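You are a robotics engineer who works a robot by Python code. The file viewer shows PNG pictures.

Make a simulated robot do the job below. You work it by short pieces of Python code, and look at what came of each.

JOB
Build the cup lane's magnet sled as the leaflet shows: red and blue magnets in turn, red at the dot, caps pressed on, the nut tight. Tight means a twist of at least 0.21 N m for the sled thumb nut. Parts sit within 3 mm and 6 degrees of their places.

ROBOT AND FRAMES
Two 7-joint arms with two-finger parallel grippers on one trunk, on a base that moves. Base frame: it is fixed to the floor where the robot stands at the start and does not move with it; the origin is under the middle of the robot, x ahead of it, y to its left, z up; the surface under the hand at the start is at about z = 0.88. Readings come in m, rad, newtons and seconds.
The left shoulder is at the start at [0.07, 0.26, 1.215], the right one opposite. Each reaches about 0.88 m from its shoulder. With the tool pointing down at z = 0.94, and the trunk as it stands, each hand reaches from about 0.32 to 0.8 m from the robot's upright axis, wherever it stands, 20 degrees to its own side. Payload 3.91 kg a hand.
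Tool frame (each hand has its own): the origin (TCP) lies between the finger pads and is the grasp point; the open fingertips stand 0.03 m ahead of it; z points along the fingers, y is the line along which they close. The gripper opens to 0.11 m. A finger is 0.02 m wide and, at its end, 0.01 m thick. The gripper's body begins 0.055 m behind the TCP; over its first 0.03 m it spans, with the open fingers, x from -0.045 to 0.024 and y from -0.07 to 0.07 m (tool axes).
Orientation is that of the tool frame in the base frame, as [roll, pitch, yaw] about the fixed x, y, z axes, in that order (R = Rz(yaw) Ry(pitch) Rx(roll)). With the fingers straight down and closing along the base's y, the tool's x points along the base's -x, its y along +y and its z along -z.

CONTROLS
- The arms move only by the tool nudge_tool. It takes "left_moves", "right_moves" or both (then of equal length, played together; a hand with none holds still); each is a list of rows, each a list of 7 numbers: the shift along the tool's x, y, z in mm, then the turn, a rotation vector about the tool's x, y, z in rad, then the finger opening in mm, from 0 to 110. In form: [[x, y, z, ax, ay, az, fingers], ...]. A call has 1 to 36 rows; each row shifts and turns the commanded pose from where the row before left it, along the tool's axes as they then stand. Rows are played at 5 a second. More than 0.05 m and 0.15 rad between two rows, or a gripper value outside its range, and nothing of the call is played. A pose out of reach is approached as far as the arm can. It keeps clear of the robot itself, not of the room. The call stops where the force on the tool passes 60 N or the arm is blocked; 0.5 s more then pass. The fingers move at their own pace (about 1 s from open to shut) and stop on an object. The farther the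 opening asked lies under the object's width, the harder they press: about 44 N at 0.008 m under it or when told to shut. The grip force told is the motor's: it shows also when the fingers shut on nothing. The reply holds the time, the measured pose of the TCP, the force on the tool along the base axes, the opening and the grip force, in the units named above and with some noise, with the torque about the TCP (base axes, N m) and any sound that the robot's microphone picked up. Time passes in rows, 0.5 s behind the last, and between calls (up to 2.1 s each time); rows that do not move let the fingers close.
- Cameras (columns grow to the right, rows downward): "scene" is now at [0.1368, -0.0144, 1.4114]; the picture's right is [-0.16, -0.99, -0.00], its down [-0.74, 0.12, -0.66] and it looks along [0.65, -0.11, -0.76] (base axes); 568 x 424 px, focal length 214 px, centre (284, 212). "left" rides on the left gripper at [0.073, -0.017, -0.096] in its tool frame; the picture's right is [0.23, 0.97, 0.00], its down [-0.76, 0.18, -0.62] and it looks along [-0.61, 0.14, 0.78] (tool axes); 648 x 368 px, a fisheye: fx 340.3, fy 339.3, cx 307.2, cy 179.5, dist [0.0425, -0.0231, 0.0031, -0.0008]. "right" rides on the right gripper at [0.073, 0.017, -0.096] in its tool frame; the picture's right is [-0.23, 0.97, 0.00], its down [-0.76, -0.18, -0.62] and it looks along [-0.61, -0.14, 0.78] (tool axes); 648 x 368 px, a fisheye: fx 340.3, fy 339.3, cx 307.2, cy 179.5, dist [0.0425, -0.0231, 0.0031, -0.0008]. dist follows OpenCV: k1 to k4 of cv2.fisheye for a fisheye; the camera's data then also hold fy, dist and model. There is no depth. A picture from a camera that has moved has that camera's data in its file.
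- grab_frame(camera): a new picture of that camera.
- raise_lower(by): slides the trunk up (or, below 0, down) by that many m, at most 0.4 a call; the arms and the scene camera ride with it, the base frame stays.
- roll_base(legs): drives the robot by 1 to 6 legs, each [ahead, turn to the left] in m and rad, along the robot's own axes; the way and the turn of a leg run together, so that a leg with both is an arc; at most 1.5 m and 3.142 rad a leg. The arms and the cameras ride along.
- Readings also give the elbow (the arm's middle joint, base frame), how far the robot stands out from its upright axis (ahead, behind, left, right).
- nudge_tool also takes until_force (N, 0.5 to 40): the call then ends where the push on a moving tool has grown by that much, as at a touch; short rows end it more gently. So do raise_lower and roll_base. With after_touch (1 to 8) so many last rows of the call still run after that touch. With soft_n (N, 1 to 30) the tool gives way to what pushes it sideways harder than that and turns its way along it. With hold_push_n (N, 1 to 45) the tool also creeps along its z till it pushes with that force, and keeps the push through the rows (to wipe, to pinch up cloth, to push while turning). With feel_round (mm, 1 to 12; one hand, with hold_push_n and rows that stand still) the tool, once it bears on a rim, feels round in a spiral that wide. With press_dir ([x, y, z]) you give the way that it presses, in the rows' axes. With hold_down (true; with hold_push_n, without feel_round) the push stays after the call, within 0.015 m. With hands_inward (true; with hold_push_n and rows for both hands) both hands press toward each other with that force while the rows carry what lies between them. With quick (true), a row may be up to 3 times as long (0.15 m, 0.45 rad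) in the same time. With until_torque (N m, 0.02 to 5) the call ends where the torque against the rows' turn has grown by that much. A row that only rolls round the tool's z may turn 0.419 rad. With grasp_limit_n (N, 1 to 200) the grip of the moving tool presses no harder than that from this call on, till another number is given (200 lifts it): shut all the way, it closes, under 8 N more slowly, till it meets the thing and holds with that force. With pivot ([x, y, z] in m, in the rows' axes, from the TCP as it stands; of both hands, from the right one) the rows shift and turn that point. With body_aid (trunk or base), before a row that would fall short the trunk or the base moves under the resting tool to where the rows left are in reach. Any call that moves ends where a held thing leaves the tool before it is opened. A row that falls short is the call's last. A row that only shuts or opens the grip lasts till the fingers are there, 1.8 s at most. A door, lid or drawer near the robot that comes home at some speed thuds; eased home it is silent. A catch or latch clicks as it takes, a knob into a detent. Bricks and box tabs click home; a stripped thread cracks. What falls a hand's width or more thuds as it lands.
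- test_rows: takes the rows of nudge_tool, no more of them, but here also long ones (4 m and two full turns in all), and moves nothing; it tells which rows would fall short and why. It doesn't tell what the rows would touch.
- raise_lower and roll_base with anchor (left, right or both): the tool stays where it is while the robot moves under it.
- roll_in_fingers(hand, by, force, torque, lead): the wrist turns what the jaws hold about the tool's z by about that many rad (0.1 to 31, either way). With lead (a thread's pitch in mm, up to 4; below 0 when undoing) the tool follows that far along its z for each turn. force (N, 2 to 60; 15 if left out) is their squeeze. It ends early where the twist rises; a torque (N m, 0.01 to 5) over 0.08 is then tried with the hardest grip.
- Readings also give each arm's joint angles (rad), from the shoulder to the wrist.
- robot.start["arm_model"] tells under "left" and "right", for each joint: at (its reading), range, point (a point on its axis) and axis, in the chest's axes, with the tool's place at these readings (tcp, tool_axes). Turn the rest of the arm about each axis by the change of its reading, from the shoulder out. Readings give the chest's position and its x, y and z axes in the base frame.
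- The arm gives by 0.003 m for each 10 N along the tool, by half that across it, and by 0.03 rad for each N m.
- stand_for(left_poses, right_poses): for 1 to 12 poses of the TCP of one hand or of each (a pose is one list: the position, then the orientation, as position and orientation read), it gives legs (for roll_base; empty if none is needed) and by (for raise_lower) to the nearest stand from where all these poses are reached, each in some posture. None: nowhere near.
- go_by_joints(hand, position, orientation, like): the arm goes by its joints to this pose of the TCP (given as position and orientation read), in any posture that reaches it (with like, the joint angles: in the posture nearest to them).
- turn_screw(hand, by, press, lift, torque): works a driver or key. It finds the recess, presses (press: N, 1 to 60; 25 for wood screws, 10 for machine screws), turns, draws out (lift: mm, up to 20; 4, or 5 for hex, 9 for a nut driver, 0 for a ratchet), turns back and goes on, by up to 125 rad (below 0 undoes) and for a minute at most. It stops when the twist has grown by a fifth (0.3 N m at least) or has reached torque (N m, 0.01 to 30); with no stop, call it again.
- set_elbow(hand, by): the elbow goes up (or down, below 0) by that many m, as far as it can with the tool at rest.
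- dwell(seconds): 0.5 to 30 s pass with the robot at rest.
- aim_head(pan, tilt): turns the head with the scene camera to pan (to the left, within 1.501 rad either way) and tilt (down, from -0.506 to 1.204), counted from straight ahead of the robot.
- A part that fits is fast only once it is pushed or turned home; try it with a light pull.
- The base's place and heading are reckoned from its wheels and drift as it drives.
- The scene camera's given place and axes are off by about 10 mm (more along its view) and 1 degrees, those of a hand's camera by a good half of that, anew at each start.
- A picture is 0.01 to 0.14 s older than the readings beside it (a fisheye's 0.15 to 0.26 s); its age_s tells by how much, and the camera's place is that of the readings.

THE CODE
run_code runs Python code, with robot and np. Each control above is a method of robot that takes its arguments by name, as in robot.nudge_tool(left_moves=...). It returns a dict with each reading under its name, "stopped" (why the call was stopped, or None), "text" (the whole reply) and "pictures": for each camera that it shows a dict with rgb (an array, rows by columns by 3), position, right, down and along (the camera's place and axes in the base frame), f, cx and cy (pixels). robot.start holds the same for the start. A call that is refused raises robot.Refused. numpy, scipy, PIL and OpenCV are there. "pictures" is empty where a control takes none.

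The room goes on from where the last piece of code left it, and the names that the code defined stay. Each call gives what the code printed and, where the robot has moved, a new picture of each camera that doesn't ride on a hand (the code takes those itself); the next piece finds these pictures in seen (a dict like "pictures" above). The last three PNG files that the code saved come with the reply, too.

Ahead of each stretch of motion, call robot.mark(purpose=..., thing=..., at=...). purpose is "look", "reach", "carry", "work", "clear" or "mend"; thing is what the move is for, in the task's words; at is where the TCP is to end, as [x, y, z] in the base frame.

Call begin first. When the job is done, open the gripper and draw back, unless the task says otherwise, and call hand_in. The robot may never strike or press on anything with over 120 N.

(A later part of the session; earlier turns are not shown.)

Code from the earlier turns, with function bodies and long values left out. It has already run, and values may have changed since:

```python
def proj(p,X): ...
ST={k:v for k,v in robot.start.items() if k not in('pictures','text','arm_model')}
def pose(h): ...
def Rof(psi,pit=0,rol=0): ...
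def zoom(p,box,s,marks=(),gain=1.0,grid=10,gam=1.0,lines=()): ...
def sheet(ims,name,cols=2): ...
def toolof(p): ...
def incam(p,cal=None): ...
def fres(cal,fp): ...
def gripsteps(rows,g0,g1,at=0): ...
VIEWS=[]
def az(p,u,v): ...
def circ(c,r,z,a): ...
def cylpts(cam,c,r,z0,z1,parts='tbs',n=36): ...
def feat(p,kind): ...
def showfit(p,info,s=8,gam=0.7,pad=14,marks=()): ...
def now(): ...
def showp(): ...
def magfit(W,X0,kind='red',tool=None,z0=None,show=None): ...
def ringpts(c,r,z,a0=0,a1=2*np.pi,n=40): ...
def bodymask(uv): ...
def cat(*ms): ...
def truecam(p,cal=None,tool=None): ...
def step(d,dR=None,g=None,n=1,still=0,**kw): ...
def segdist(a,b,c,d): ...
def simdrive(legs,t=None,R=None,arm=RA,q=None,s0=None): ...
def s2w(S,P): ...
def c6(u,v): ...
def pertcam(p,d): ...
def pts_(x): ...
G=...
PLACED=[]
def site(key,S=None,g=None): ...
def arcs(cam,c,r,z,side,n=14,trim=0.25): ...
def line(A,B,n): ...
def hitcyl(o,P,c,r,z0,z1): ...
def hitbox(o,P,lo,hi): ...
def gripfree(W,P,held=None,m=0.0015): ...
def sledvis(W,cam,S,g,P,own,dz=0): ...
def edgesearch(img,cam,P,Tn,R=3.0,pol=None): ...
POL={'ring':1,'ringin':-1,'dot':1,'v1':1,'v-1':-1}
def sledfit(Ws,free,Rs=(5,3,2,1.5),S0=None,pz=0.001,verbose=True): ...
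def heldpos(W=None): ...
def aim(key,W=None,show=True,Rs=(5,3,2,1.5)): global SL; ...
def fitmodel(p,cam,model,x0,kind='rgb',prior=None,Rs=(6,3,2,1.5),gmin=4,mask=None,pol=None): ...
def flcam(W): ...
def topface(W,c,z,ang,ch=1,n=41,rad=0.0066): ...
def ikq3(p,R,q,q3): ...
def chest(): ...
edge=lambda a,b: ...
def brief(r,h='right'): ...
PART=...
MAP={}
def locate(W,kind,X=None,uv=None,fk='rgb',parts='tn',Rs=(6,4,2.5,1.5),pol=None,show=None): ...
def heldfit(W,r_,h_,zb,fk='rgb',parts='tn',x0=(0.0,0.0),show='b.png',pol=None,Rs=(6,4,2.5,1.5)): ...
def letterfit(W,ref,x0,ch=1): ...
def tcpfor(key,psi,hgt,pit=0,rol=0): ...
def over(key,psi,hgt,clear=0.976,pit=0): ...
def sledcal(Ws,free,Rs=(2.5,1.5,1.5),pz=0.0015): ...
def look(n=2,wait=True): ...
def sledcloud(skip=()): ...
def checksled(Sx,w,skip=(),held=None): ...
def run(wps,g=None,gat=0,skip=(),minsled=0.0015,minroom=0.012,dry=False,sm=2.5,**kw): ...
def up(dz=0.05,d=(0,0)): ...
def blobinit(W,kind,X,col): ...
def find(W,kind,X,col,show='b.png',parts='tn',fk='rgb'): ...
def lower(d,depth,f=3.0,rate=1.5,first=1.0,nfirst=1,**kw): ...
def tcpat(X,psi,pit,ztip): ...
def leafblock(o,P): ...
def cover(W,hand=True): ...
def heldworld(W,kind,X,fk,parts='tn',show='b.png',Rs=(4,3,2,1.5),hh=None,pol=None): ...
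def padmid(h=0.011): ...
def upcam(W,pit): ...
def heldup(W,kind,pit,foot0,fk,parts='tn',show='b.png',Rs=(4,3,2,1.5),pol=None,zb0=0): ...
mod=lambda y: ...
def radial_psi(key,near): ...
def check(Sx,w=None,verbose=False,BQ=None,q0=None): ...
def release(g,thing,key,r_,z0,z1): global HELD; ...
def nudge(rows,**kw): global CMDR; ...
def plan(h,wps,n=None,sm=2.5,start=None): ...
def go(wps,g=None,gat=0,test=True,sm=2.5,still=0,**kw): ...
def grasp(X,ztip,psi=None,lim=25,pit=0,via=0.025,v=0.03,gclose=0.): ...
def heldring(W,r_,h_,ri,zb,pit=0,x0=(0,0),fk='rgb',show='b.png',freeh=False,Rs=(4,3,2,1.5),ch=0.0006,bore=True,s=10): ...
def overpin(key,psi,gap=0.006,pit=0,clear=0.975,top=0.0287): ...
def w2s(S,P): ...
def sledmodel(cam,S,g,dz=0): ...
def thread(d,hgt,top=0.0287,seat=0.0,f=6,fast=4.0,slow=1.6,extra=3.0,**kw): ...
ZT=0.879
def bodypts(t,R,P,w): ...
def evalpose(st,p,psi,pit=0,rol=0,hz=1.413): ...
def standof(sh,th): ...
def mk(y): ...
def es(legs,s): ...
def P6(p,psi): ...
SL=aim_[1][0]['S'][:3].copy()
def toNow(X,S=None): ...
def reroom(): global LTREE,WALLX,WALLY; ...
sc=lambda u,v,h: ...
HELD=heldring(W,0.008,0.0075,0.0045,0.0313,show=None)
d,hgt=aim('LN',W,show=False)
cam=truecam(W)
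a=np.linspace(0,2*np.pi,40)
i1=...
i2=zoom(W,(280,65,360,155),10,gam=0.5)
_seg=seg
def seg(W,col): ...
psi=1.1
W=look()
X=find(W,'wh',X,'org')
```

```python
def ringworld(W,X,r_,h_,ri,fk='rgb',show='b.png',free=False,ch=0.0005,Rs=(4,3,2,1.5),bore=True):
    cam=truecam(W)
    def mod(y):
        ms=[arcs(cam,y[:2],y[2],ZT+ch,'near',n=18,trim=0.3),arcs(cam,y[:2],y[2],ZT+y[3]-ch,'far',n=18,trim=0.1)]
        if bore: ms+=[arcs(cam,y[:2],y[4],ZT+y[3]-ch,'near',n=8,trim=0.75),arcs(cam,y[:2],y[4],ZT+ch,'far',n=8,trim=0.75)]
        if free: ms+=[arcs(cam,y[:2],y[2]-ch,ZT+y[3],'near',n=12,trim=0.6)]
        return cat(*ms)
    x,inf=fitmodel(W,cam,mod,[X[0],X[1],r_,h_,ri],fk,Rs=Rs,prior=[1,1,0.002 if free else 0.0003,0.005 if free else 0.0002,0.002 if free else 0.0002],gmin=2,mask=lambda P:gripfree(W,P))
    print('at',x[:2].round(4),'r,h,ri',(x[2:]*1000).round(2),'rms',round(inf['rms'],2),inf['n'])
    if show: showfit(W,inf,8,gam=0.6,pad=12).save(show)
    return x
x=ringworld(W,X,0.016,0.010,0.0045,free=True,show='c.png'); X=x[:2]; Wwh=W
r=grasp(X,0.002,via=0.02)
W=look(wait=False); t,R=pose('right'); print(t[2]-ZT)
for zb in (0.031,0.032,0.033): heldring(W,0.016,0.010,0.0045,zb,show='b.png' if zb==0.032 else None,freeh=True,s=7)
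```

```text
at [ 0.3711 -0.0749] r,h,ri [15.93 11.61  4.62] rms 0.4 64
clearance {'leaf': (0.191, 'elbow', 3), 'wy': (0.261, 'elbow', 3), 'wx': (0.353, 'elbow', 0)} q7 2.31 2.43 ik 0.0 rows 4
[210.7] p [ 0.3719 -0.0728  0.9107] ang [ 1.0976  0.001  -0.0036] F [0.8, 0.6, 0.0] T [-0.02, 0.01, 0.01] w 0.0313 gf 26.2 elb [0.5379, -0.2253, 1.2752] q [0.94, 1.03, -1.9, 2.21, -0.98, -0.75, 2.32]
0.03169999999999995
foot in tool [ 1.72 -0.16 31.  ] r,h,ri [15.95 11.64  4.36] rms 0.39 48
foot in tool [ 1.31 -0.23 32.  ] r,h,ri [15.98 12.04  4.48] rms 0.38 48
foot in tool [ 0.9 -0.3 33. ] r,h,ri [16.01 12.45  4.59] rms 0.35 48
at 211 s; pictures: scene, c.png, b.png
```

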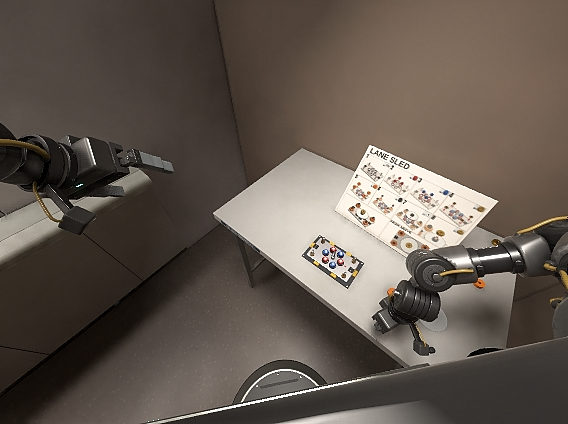

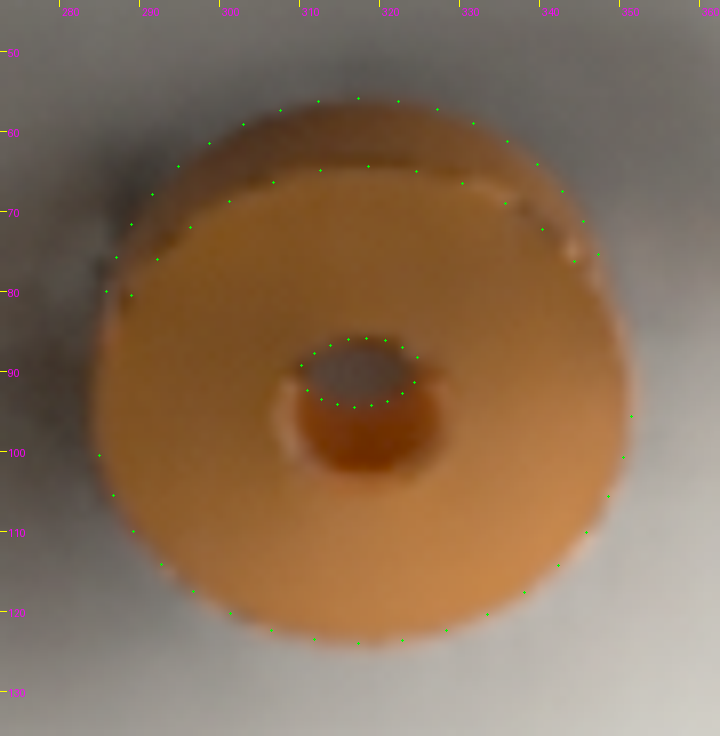

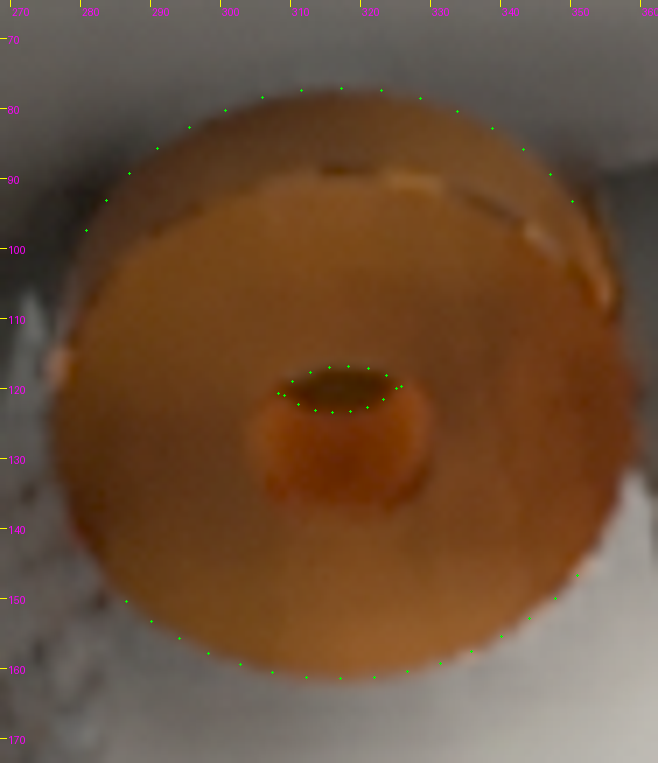

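```python
PART['wh']=(0.016,0.0118)
HELD=heldring(W,0.016,0.0118,0.0045,0.0317,show=None)
key='LN'; psi=1.1
robot.mark(purpose='carry',thing='wheel',at=list(map(float,tcpfor(key,psi,0.0078))))
r=run(up(0.05,(0.003,0.012))+[dict(p=[0.405,0.06,0.977])]+overpin(key,psi))
d,hgt=aim(key)
```

```text
foot in tool [ 1.4  -0.21 31.7 ] r,h,ri [16.   11.81  4.42] rms 0.38 48
clearance {'leaf': (0.189, 'elbow', 3), 'wy': (0.264, 'elbow', 0), 'wx': (0.344, 'elbow', 4)} q7 2.34 2.66 ik 0.0 rows 13
sled clearance (0.0057, 'LN', 13.0)
[213.7] p [0.4294 0.2274 0.9592] ang [ 1.0996 -0.002   0.0036] F [0.1, 0.0, -0.4] T [-0.02, 0.01, 0.01] w 0.0313 gf 26.5 elb [0.5123, 0.0257, 1.3049] q [1.29, 0.41, -1.78, 1.51, -1.23, -0.24, 2.4]
sled [ 0.4636  0.1601 -1.5827 -0.0008] med 0.19 n 134
to go (mm) [-0.13 -0.05] part bottom above plate 35.8
at 214 s; pictures: scene, a.png
```

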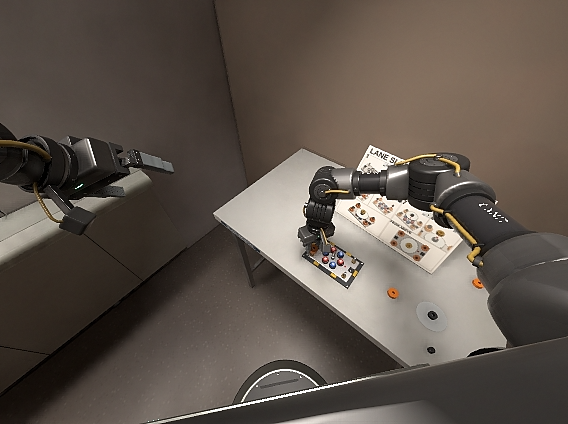

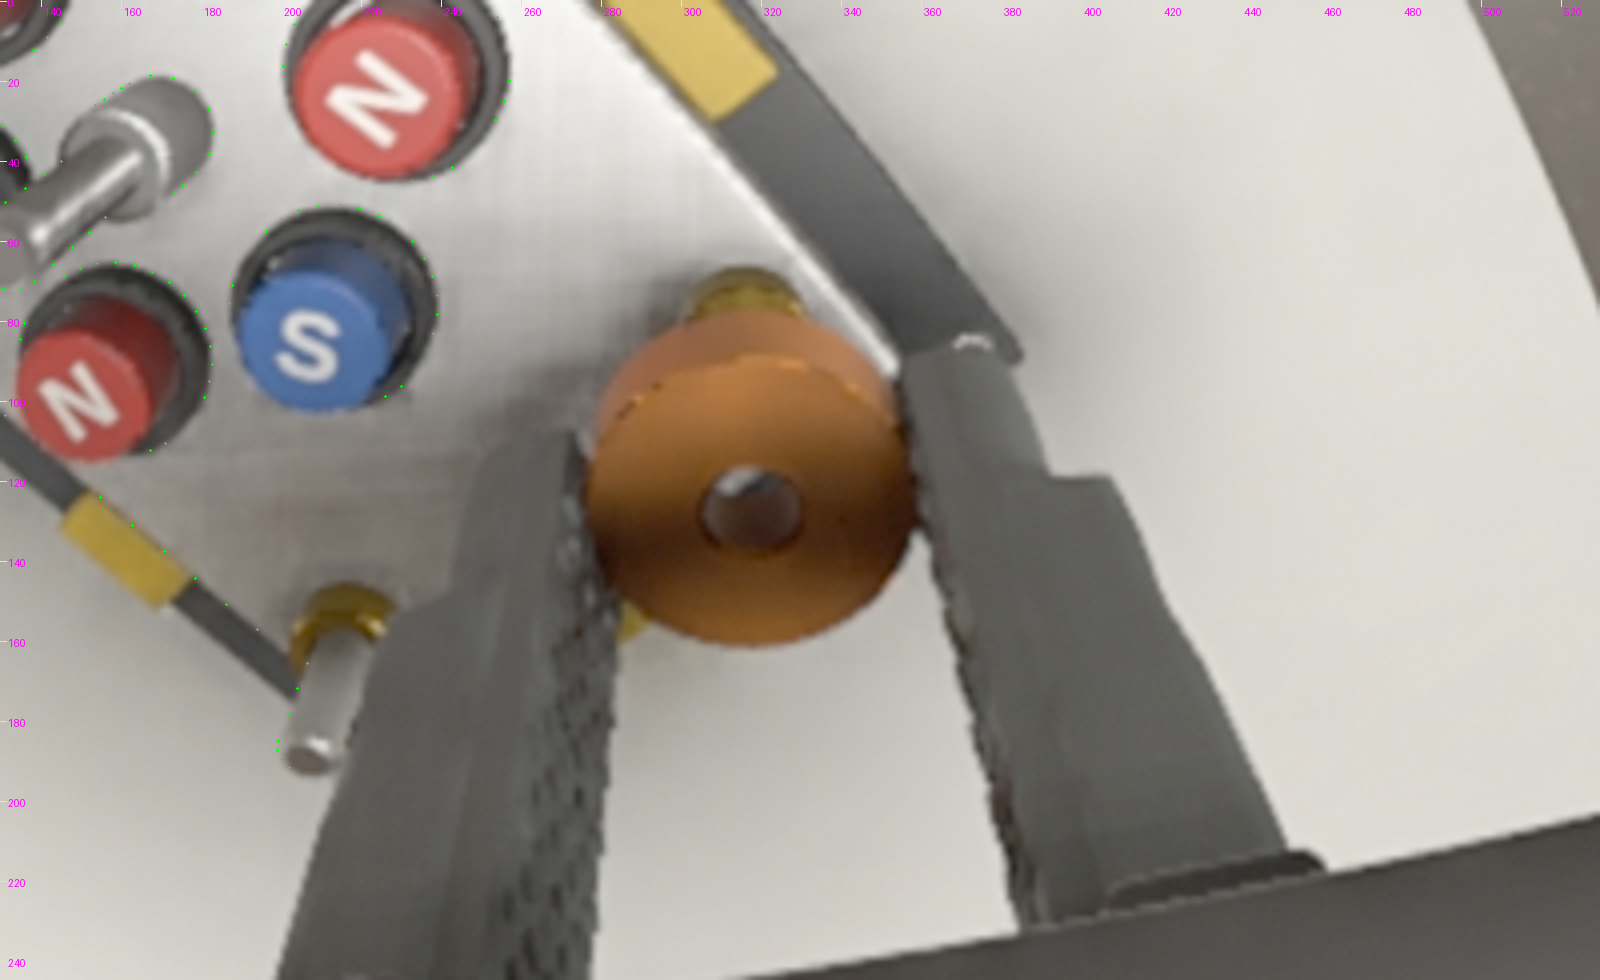

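```python
r=thread(d,hgt,seat=0.0078,f=8); print('bottom above plate',(heldpos()[2]-G['zp'])*1000)
W=look(wait=False); zoom(W,(200,20,440,200),5,gam=0.6,grid=20).save('a.png')
```

```text
[217.2] p [0.4271 0.2271 0.9321] ang [ 1.0976 -0.001   0.0006] F [0.1, -0.8, 7.8] T [-0.08, -0.03, 0.0] w 0.0313 gf 25.7 elb [0.502, 0.0252, 1.2927] q [1.26, 0.39, -1.82, 1.44, -1.17, -0.24, 2.36]
14 rows
bottom above plate 7.898497885587719
at 217 s; pictures: scene, a.png
```

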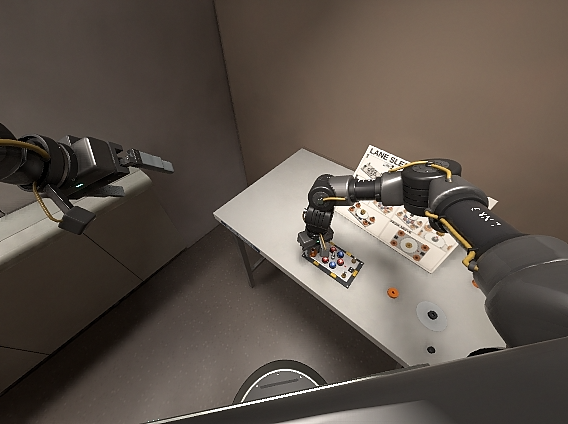

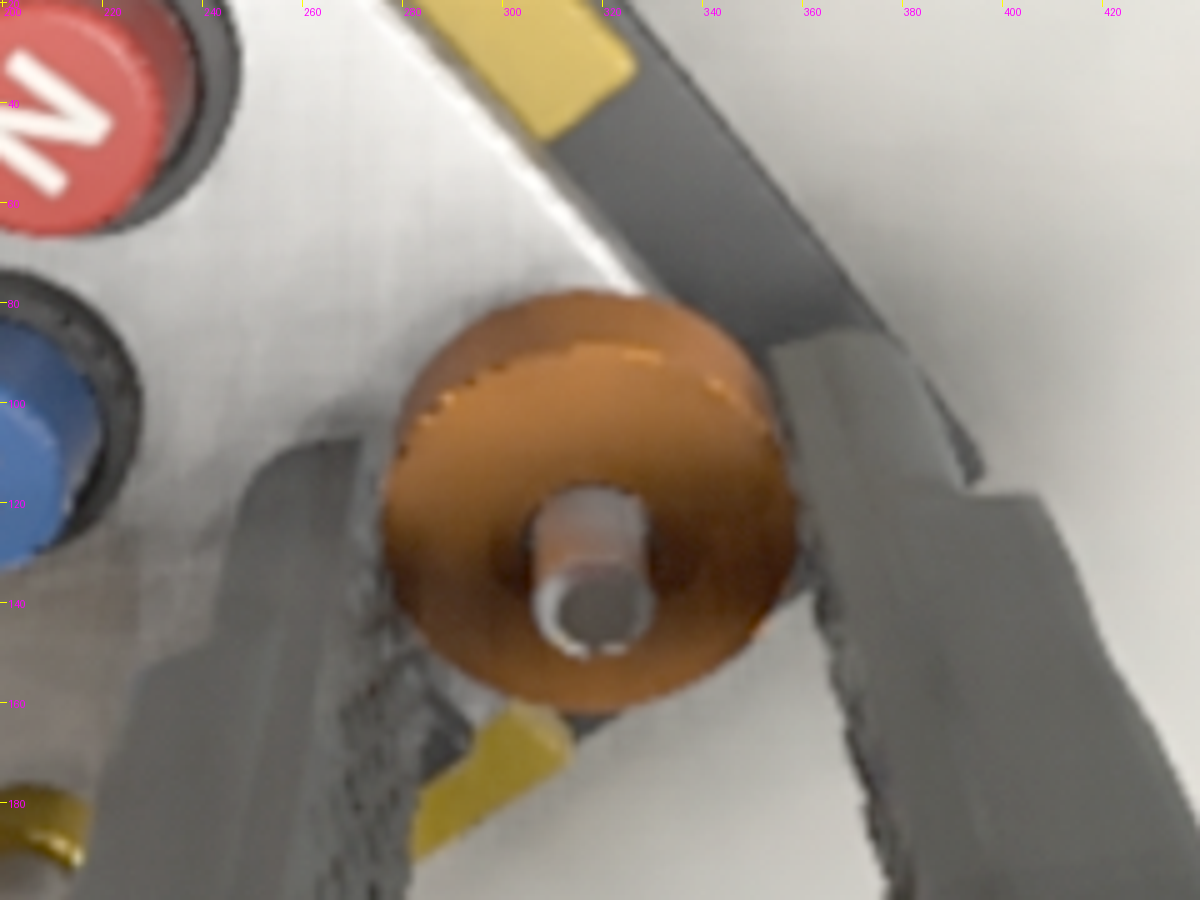

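```python
def release(g,thing,key,r_,z0,z1):
    global HELD
    robot.mark(purpose='clear',thing=thing,at=list(map(float,ST['right_position'])))
    f=ST['right_force'][2]; r=step([0,0,0.0003*f if f>2.5 else 0],g=g); HELD=None; PLACED.append((key,r_,z0,z1)); return r
release(46,'wheel','LN',0.016,0.0078,0.0197)
X=MAP['wh2']; psi=1.1
robot.mark(purpose='reach',thing='wheel',at=list(map(float,tcpat(X,psi,0,0.002))))
r=run(up(0.048)+[dict(p=[X[0]-0.01,X[1]+0.05,0.976],psi=psi),dict(p=tcpat(X,psi,0,0.036),psi=psi,v=0.025)],skip=('LN',))
W=look(); X=blobinit(W,'wh',X,'org'); X=ringworld(W,X,0.016,0.0118,0.0045)[:2]
```

```text
[218.1] p [0.4282 0.2266 0.9316] ang [ 1.0996 -0.002  -0.0006] F [0.6, 0.4, 0.5] T [-0.01, 0.01, 0.0] w 0.0462 gf 0.1 elb [0.502, 0.0252, 1.2927] q [1.25, 0.39, -1.82, 1.44, -1.17, -0.25, 2.36]
clearance {'leaf': (0.124, 'finger', 12), 'wy': (0.238, 'elbow', 12), 'wx': (0.34, 'elbow', 8)} q7 2.09 2.59 ik 0.0 rows 13
sled clearance (0.0061, 'r3', 0.0)
[221.1] p [ 0.4832 -0.0592  0.9444] ang [ 1.0986 -0.001   0.0006] F [-0.6, 0.4, 0.0] T [0.01, -0.01, 0.0] w 0.0462 gf 0.1 elb [0.547, -0.2513, 1.3296] q [1.13, 1.16, -1.84, 2.03, -1.01, -0.44, 2.09]
at [ 0.4815 -0.0606] r,h,ri [15.82 11.83  4.51] rms 0.29 52
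at 222 s; pictures: scene, b.png
```

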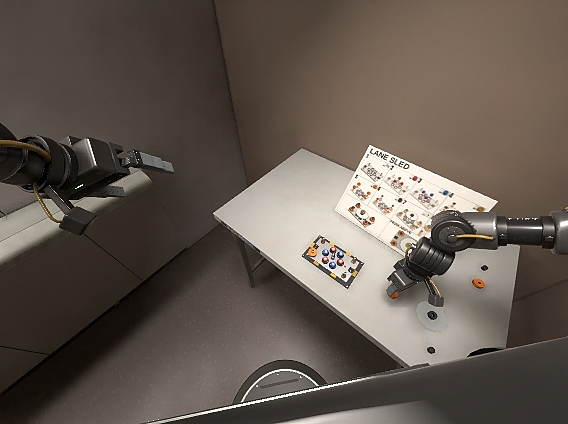

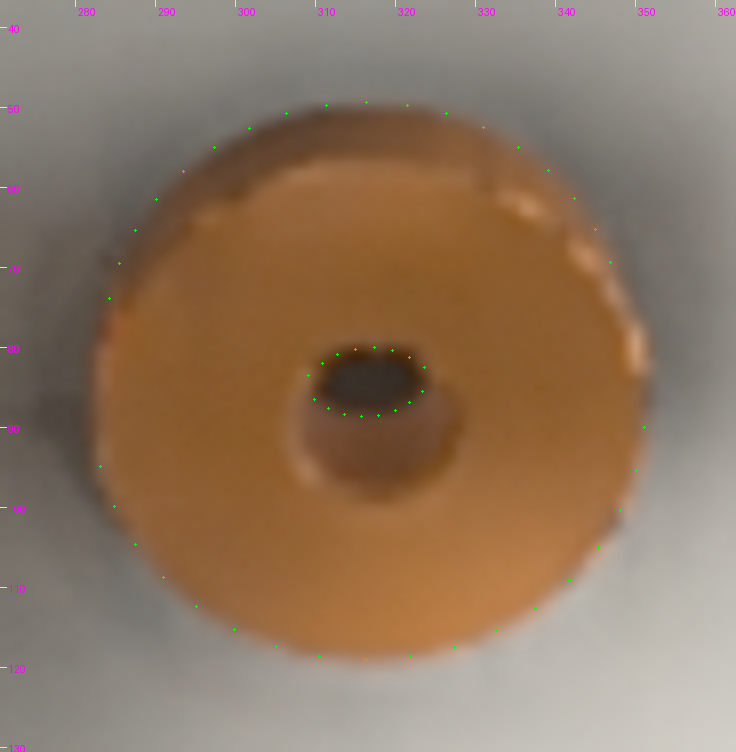

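```python
import io,contextlib
def heldz(W,r_,h_,ri,bore=True,pit=0,fk='rgb',wr=0.5,show='b.png'):
    t,R=W['rp']; z0=(t[2]-ZT)/np.cos(pit); cam=upcam(W,pit); Rr=Rof(0,pit); f=Rr@np.r_[0,0,z0]; ch=0.0006
    def mod(y):
        ms=[arcs(cam,y[:2],r_,y[2]+ch,'near',n=18,trim=0.45),arcs(cam,y[:2],r_,y[2]+h_-ch,'far',n=18,trim=0.5)]
        if bore: ms+=[arcs(cam,y[:2],ri,y[2]+h_-ch,'near',n=8,trim=0.75),arcs(cam,y[:2],ri,y[2]+ch,'far',n=8,trim=0.75)]
        return cat(*ms)
    x,inf=fitmodel(W,cam,mod,f,fk,Rs=(4,3,2,1.5),prior=[1,0.001,0.003],gmin=2); zi=(Rr.T@x)[2]
    zb=wr*z0+(1-wr)*zi; print('zb by reading',round(z0*1000,1),'by size',round(zi*1000,1))
    return heldring(W,r_,h_,ri,zb,pit=pit,x0=(Rr.T@x)[:2],fk=fk,bore=bore,show=show,s=7)
r=grasp(X,0.002,via=0.02)
W=look(wait=False); HELD=heldz(W,0.016,0.0118,0.0045)
assert 0.029<ST['right_grip_width']<0.033 and np.abs(HELD['xy']).max()<0.004
key='LF'; psi=1.1
robot.mark(purpose='carry',thing='wheel',at=list(map(float,tcpfor(key,psi,0.0078))))
r=run(up(0.05,(0.0,0.012))+[dict(p=[0.49,0.04,0.978])]+overpin(key,psi,clear=0.978))
d,hgt=aim(key)
```

```text
clearance {'leaf': (0.11, 'grip', 3), 'wy': (0.239, 'elbow', 0), 'wx': (0.35, 'elbow', 0)} q7 2.03 2.12 ik 0.0 rows 4
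[224.1] p [ 0.4816 -0.0611  0.9098] ang [ 1.0996 -0.001   0.0006] F [-0.3, 0.2, 1.1] T [-0.01, 0.01, -0.01] w 0.0306 gf 25.7 elb [0.5484, -0.2456, 1.3095] q [1.08, 1.12, -1.89, 1.94, -0.91, -0.45, 2.02]
zb by reading 30.8 by size 32.2
foot in tool [ 0.84 -0.18 31.49] r,h,ri [15.92 11.79  4.36] rms 0.33 48
clearance {'leaf': (0.112, 'grip', 0), 'wy': (0.244, 'elbow', 1), 'wx': (0.34, 'elbow', 4)} q7 2.03 2.4 ik 0.0 rows 13
sled clearance (0.0057, 'LF', 13.0)
[227.1] p [0.5009 0.229  0.9596] ang [ 1.0996 -0.001   0.0006] F [0.3, 0.2, -0.1] T [-0.02, 0.0, 0.0] w 0.0306 gf 25.2 elb [0.5186, 0.014, 1.3159] q [1.32, 0.45, -1.8, 1.31, -1.18, -0.13, 2.18]
sled [ 0.463   0.1612 -1.5853 -0.0016] med 0.27 n 64
to go (mm) [-0.56 -1.52] part bottom above plate 37.2
at 228 s; pictures: scene, b.png, a.png
```

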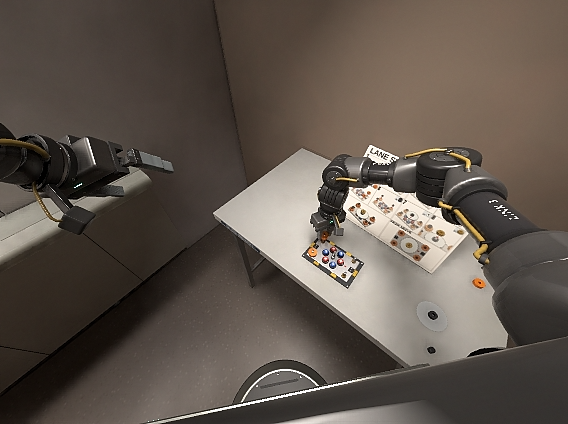

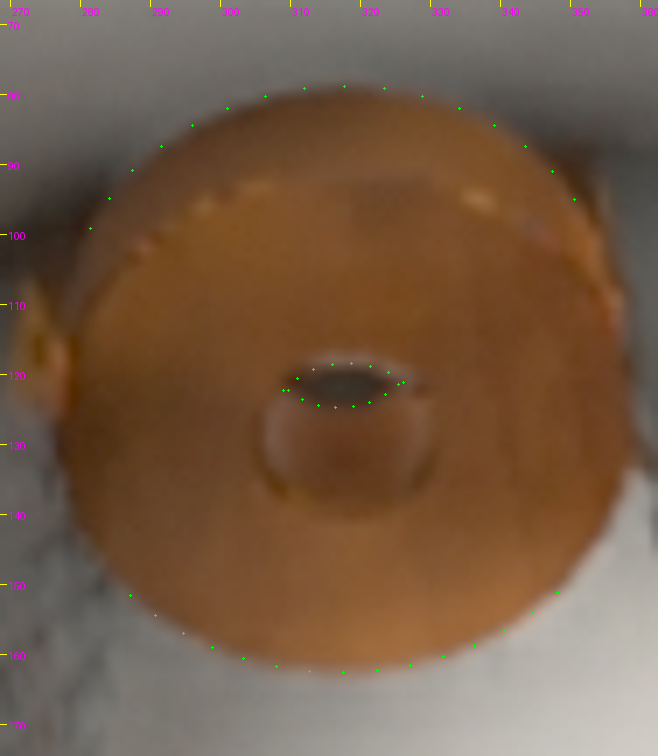

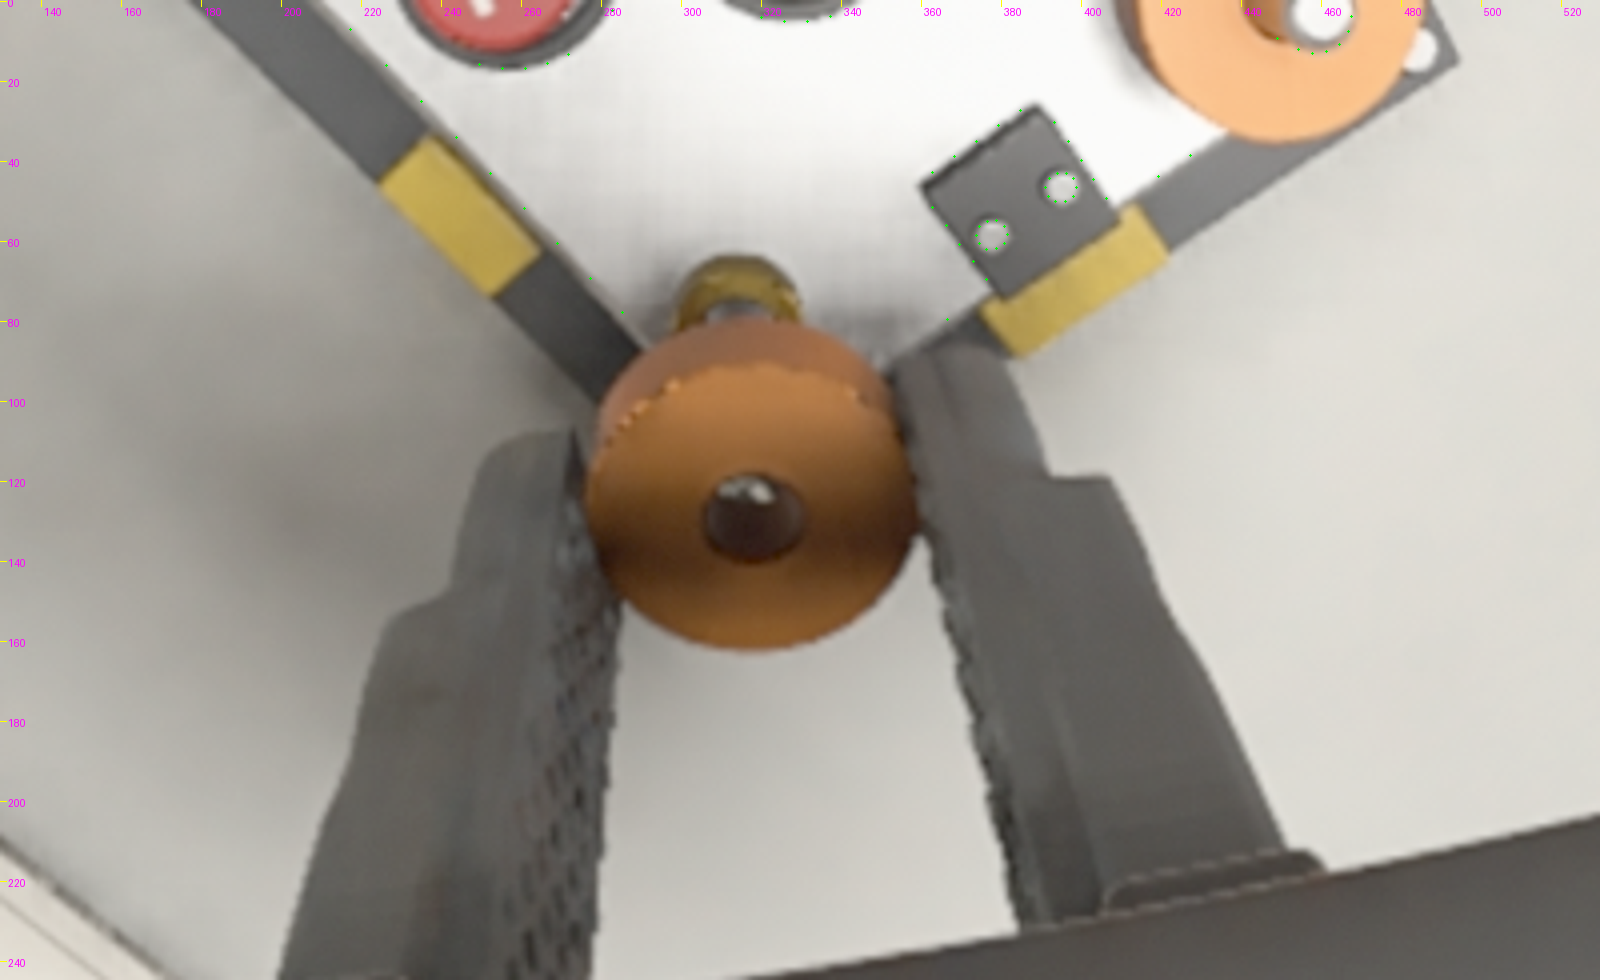

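```python
W=VIEWS[-1]; zp0=G['zp']; SLs=SL.copy()
for dz in (-0.003,-0.002,-0.001,0,0.001):
    G['zp']=zp0+dz; _,o=sledfit([W],[],Rs=(3,2,1.5),pz=1e-5,verbose=False); S=o[0]['S']
    cam=truecam(W); P,Tn,own=sledmodel(cam,S,G,0); e,nn,gr=edgesearch(feat(W,'rgb'),cam,P,Tn,1.5,np.array([POL.get(o_,0) for o_ in own])); ok=(gr>10)&sledvis(W,cam,S,G,P,own,0); rr=((proj(cam,P)-e)*nn).sum(1)[ok]
    print(dz,S.round(4),round(np.sqrt(np.mean(np.minimum(rr**2,1))),3),ok.sum(),((site('LF',S)-heldpos(W)[:2])*1000).round(2))
G['zp']=zp0
cam=truecam(W); a=np.linspace(0,2*np.pi,40); S=W['S']
zoom(W,(280,50,360,145),11,gam=0.6,lines=[proj(cam,circ(site('LF'),0.004,G['zp']+S[3]+0.0287,a)),proj(cam,circ(site('LF'),0.004,G['zp']+S[3]+0.0075,a)),proj(cam,circ(site('LF'),0.008,G['zp']+S[3]+0.0005,a))]).save('c.png')
```

```text
-0.003 [ 0.4634  0.1617 -1.5811  0.    ] 0.546 66 [-0.5  -0.92]
-0.002 [ 0.4631  0.1614 -1.5846  0.    ] 0.442 64 [-0.55 -1.35]
-0.001 [ 0.463   0.161  -1.5855 -0.    ] 0.469 64 [-0.57 -1.73]
0 [ 0.4631  0.1607 -1.584  -0.    ] 0.508 64 [-0.55 -2.02]
0.001 [ 0.4634  0.1603 -1.5814 -0.    ] 0.451 63 [-0.49 -2.28]
at 228 s; pictures: c.png
```

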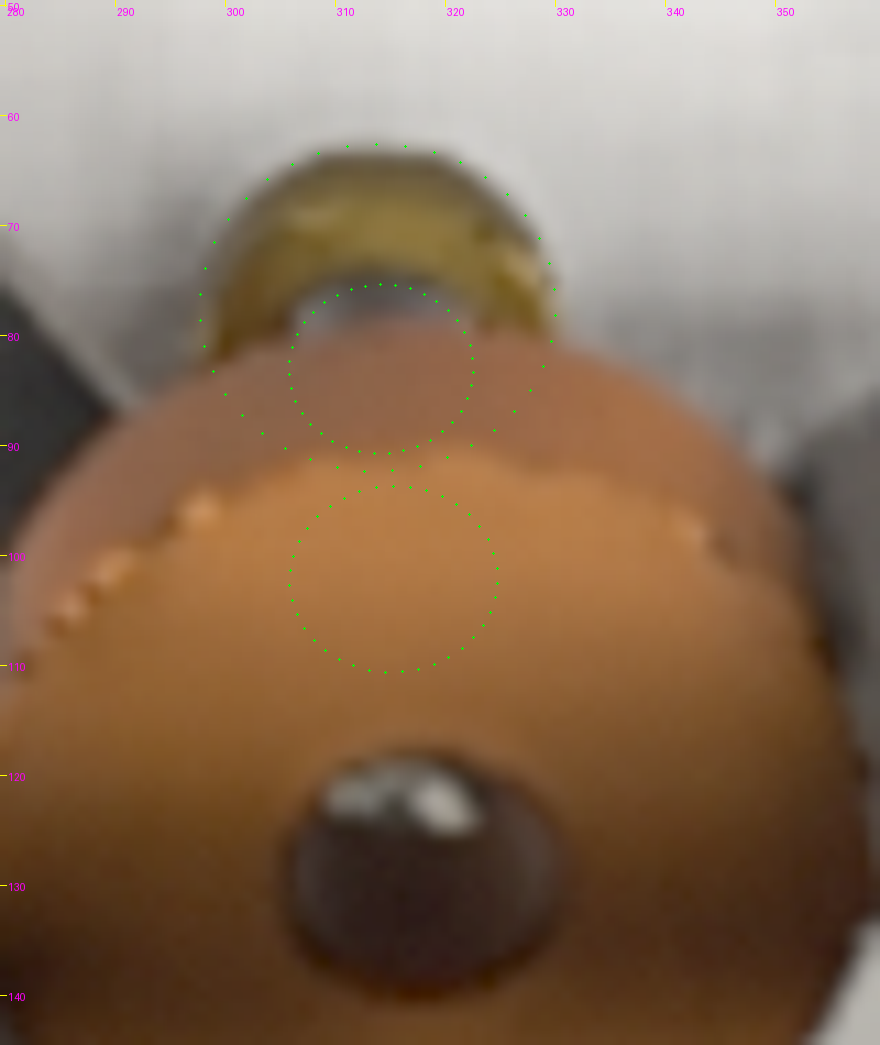

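```python
r=thread(np.array([-0.00055,-0.00175]),0.0364,seat=0.0078,f=8); print('bottom above plate',(heldpos()[2]-G['zp'])*1000)
W=look(wait=False); zoom(W,(200,20,440,200),5,gam=0.6,grid=20).save('a.png')
```

```text
[231.1] p [0.5006 0.2259 0.9329] ang [ 1.0996 -0.001   0.0006] F [0.4, 0.2, 0.7] T [-0.01, 0.02, -0.02] w 0.0306 gf 25.5 elb [0.5151, 0.0148, 1.3014] q [1.27, 0.44, -1.81, 1.25, -1.14, -0.14, 2.14]
   >> stopped in row 15 (right hand): the force on the tool changed by as much as was asked; the commanded pose now lies on the row's line, as far along as the tool got
15 rows
bottom above plate 8.904256162480806
at 231 s; pictures: scene, a.png
```

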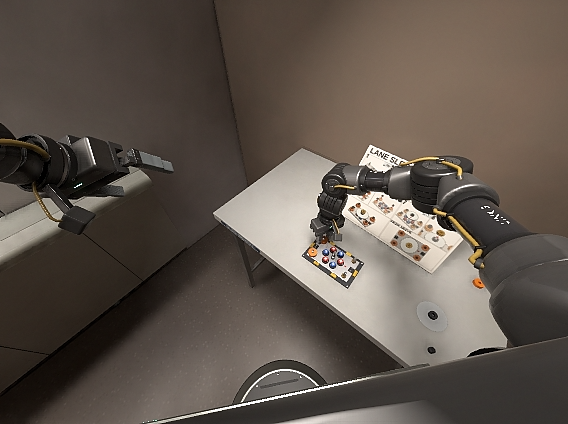

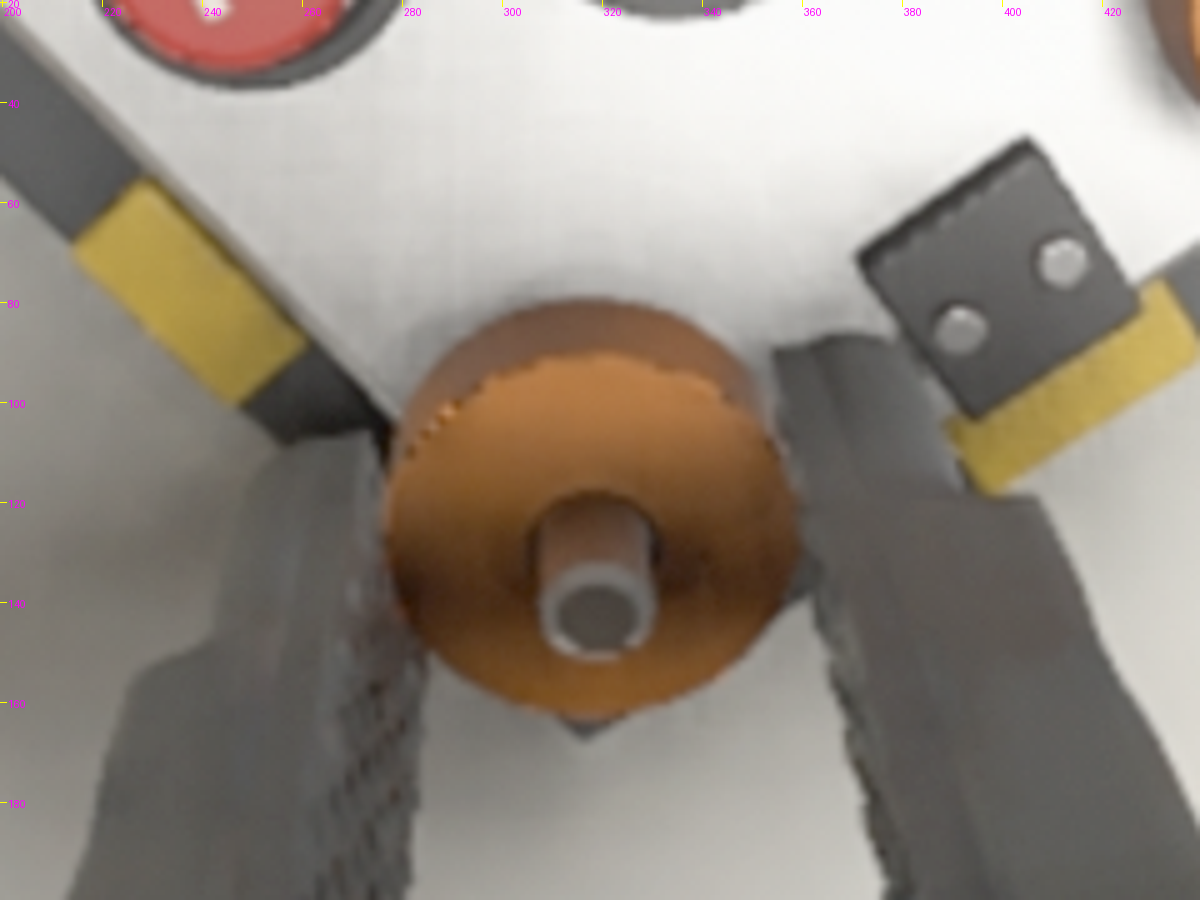

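```python
release(46,'wheel','LF',0.016,0.0078,0.0197)
X=MAP['wh3']; psi=1.1
robot.mark(purpose='reach',thing='wheel',at=list(map(float,tcpat(X,psi,0,0.002))))
r=run(up(0.05)+[dict(p=[0.47,0.05,0.98],psi=psi),dict(p=[X[0]+0.012,X[1]+0.05,0.966],psi=psi),dict(p=tcpat(X,psi,0,0.036),psi=psi,v=0.025)],skip=('LF',))
W=look(); X=blobinit(W,'wh',X,'org'); X=ringworld(W,X,0.016,0.0118,0.0045)[:2]; zoom(W,(0,0,648,368),2,gam=0.7,grid=40).save('a.png')
```

```text
[231.7] p [0.5006 0.2259 0.9326] ang [1.0996 0.001  0.0006] F [0.9, 1.1, -1.1] T [-0.02, 0.0, 0.0] w 0.0458 gf 0.1 elb [0.5151, 0.0148, 1.3014] q [1.27, 0.44, -1.81, 1.25, -1.14, -0.14, 2.14]
clearance {'leaf': (0.141, 'grip', 0), 'wy': (0.069, 'elbow', 17), 'wx': (0.339, 'elbow', 8)} q7 1.4 2.44 ik 0.0 rows 19
sled clearance (0.0143, 'C', 5.5)
[235.9] p [ 0.3876 -0.2907  0.9444] ang [ 1.0996 -0.001   0.0006] F [0.4, 0.2, -0.4] T [0.01, 0.01, -0.01] w 0.0458 gf 0.0 elb [0.4643, -0.4154, 1.4078] q [0.8, 1.67, -2.17, 2.22, -0.24, -0.57, 1.4]
at [ 0.3851 -0.294 ] r,h,ri [15.69 11.9   4.43] rms 0.62 52
at 236 s; pictures: scene, b.png, a.png
```

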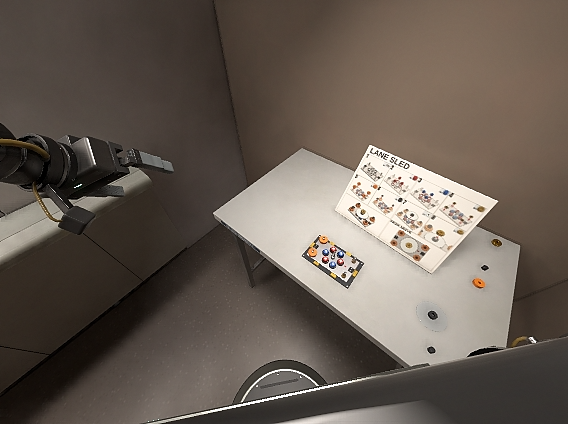

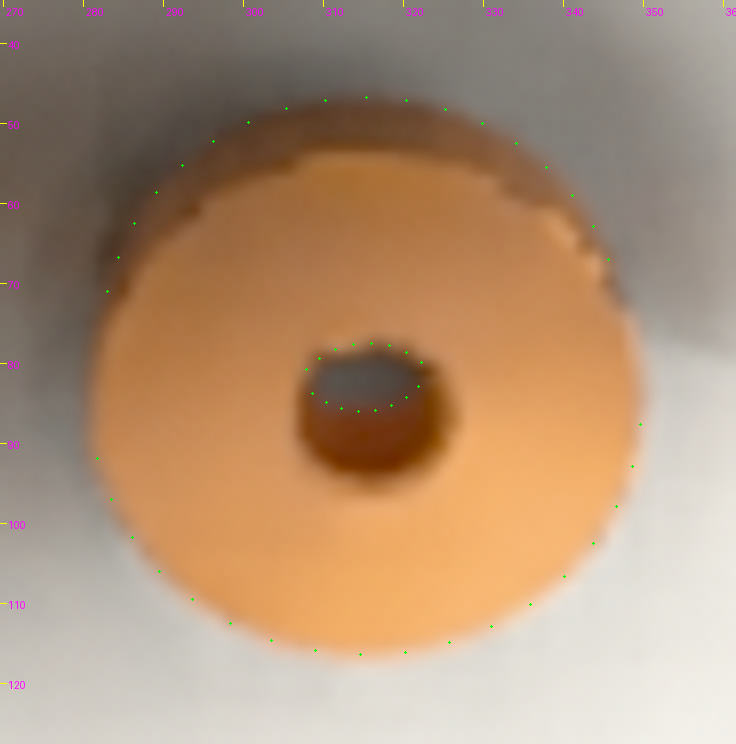

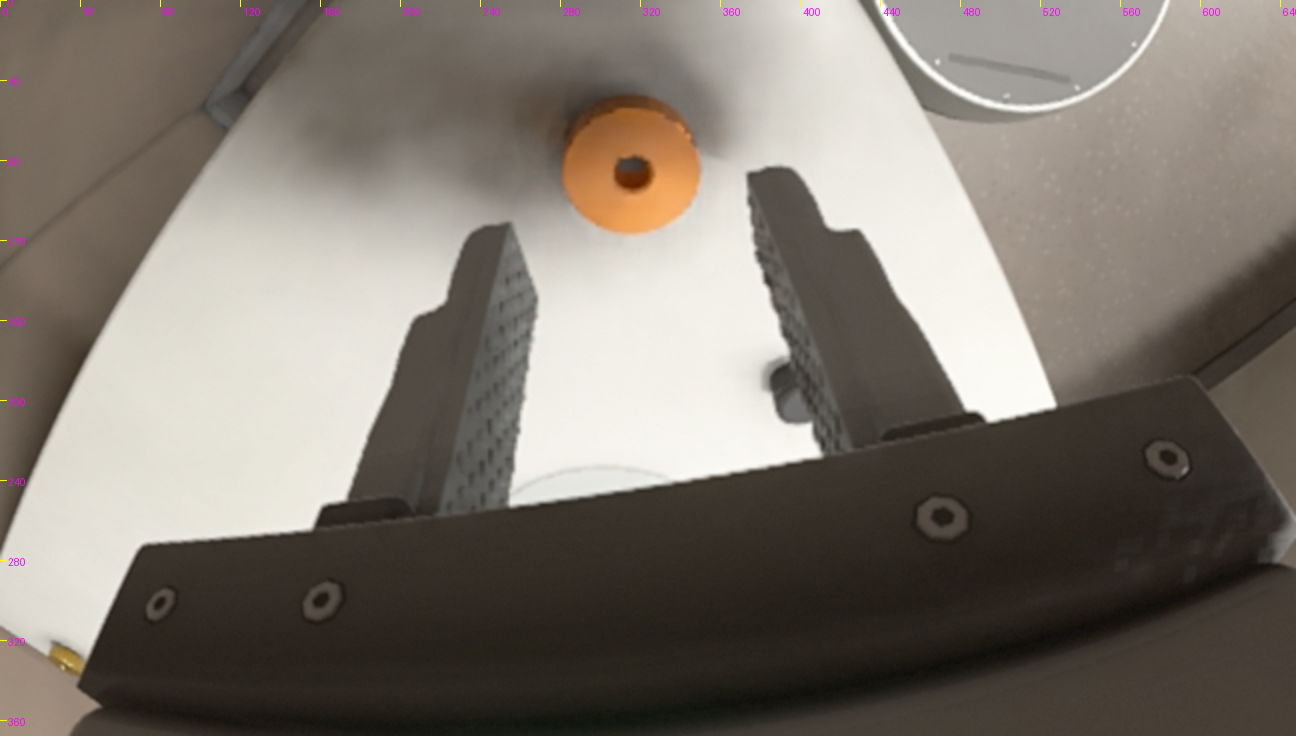

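```python
r=grasp(X,0.0022,via=0.02)
W=look(wait=False); HELD=heldz(W,0.016,0.0118,0.0045)
assert 0.029<ST['right_grip_width']<0.033 and np.abs(HELD['xy']).max()<0.004
key='RN'; psi=1.1
robot.mark(purpose='carry',thing='wheel',at=list(map(float,tcpfor(key,psi,0.0078))))
r=run(up(0.05,(0.002,0.008))+overpin(key,psi,clear=0.975))
d,hgt=aim(key)
```

```text
clearance {'leaf': (0.231, 'grip', 3), 'wy': (0.073, 'elbow', 0), 'wx': (0.43, 'elbow', 3)} q7 1.38 1.39 ik 0.0 rows 4
[238.8] p [ 0.3866 -0.2926  0.9115] ang [1.0976 0.001  0.0026] F [-0.8, -0.7, 0.4] T [-0.02, -0.02, 0.0] w 0.0303 gf 25.8 elb [0.4756, -0.4009, 1.3775] q [0.75, 1.56, -2.22, 2.13, -0.11, -0.56, 1.38]
zb by reading 32.5 by size 32.3
foot in tool [-0.57 -0.3  32.42] r,h,ri [16.01 11.81  4.34] rms 0.42 48
clearance {'leaf': (0.195, 'elbow', 10), 'wy': (0.07, 'elbow', 2), 'wx': (0.342, 'elbow', 9)} q7 1.39 2.59 ik 0.0 rows 15
sled clearance (0.0057, 'RN', 15.0)
[242.3] p [0.4262 0.0943 0.9599] ang [1.0976 0.001  0.0026] F [0.8, 0.7, 0.1] T [-0.03, -0.01, 0.01] w 0.0303 gf 25.2 elb [0.5503, -0.087, 1.3069] q [1.26, 0.72, -1.83, 1.95, -1.21, -0.39, 2.51]
sled [ 0.4635  0.1601 -1.5841 -0.0007] med 0.2 n 55
to go (mm) [-0.03  0.22] part bottom above plate 35.6
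at 243 s; pictures: scene, b.png, a.png
```

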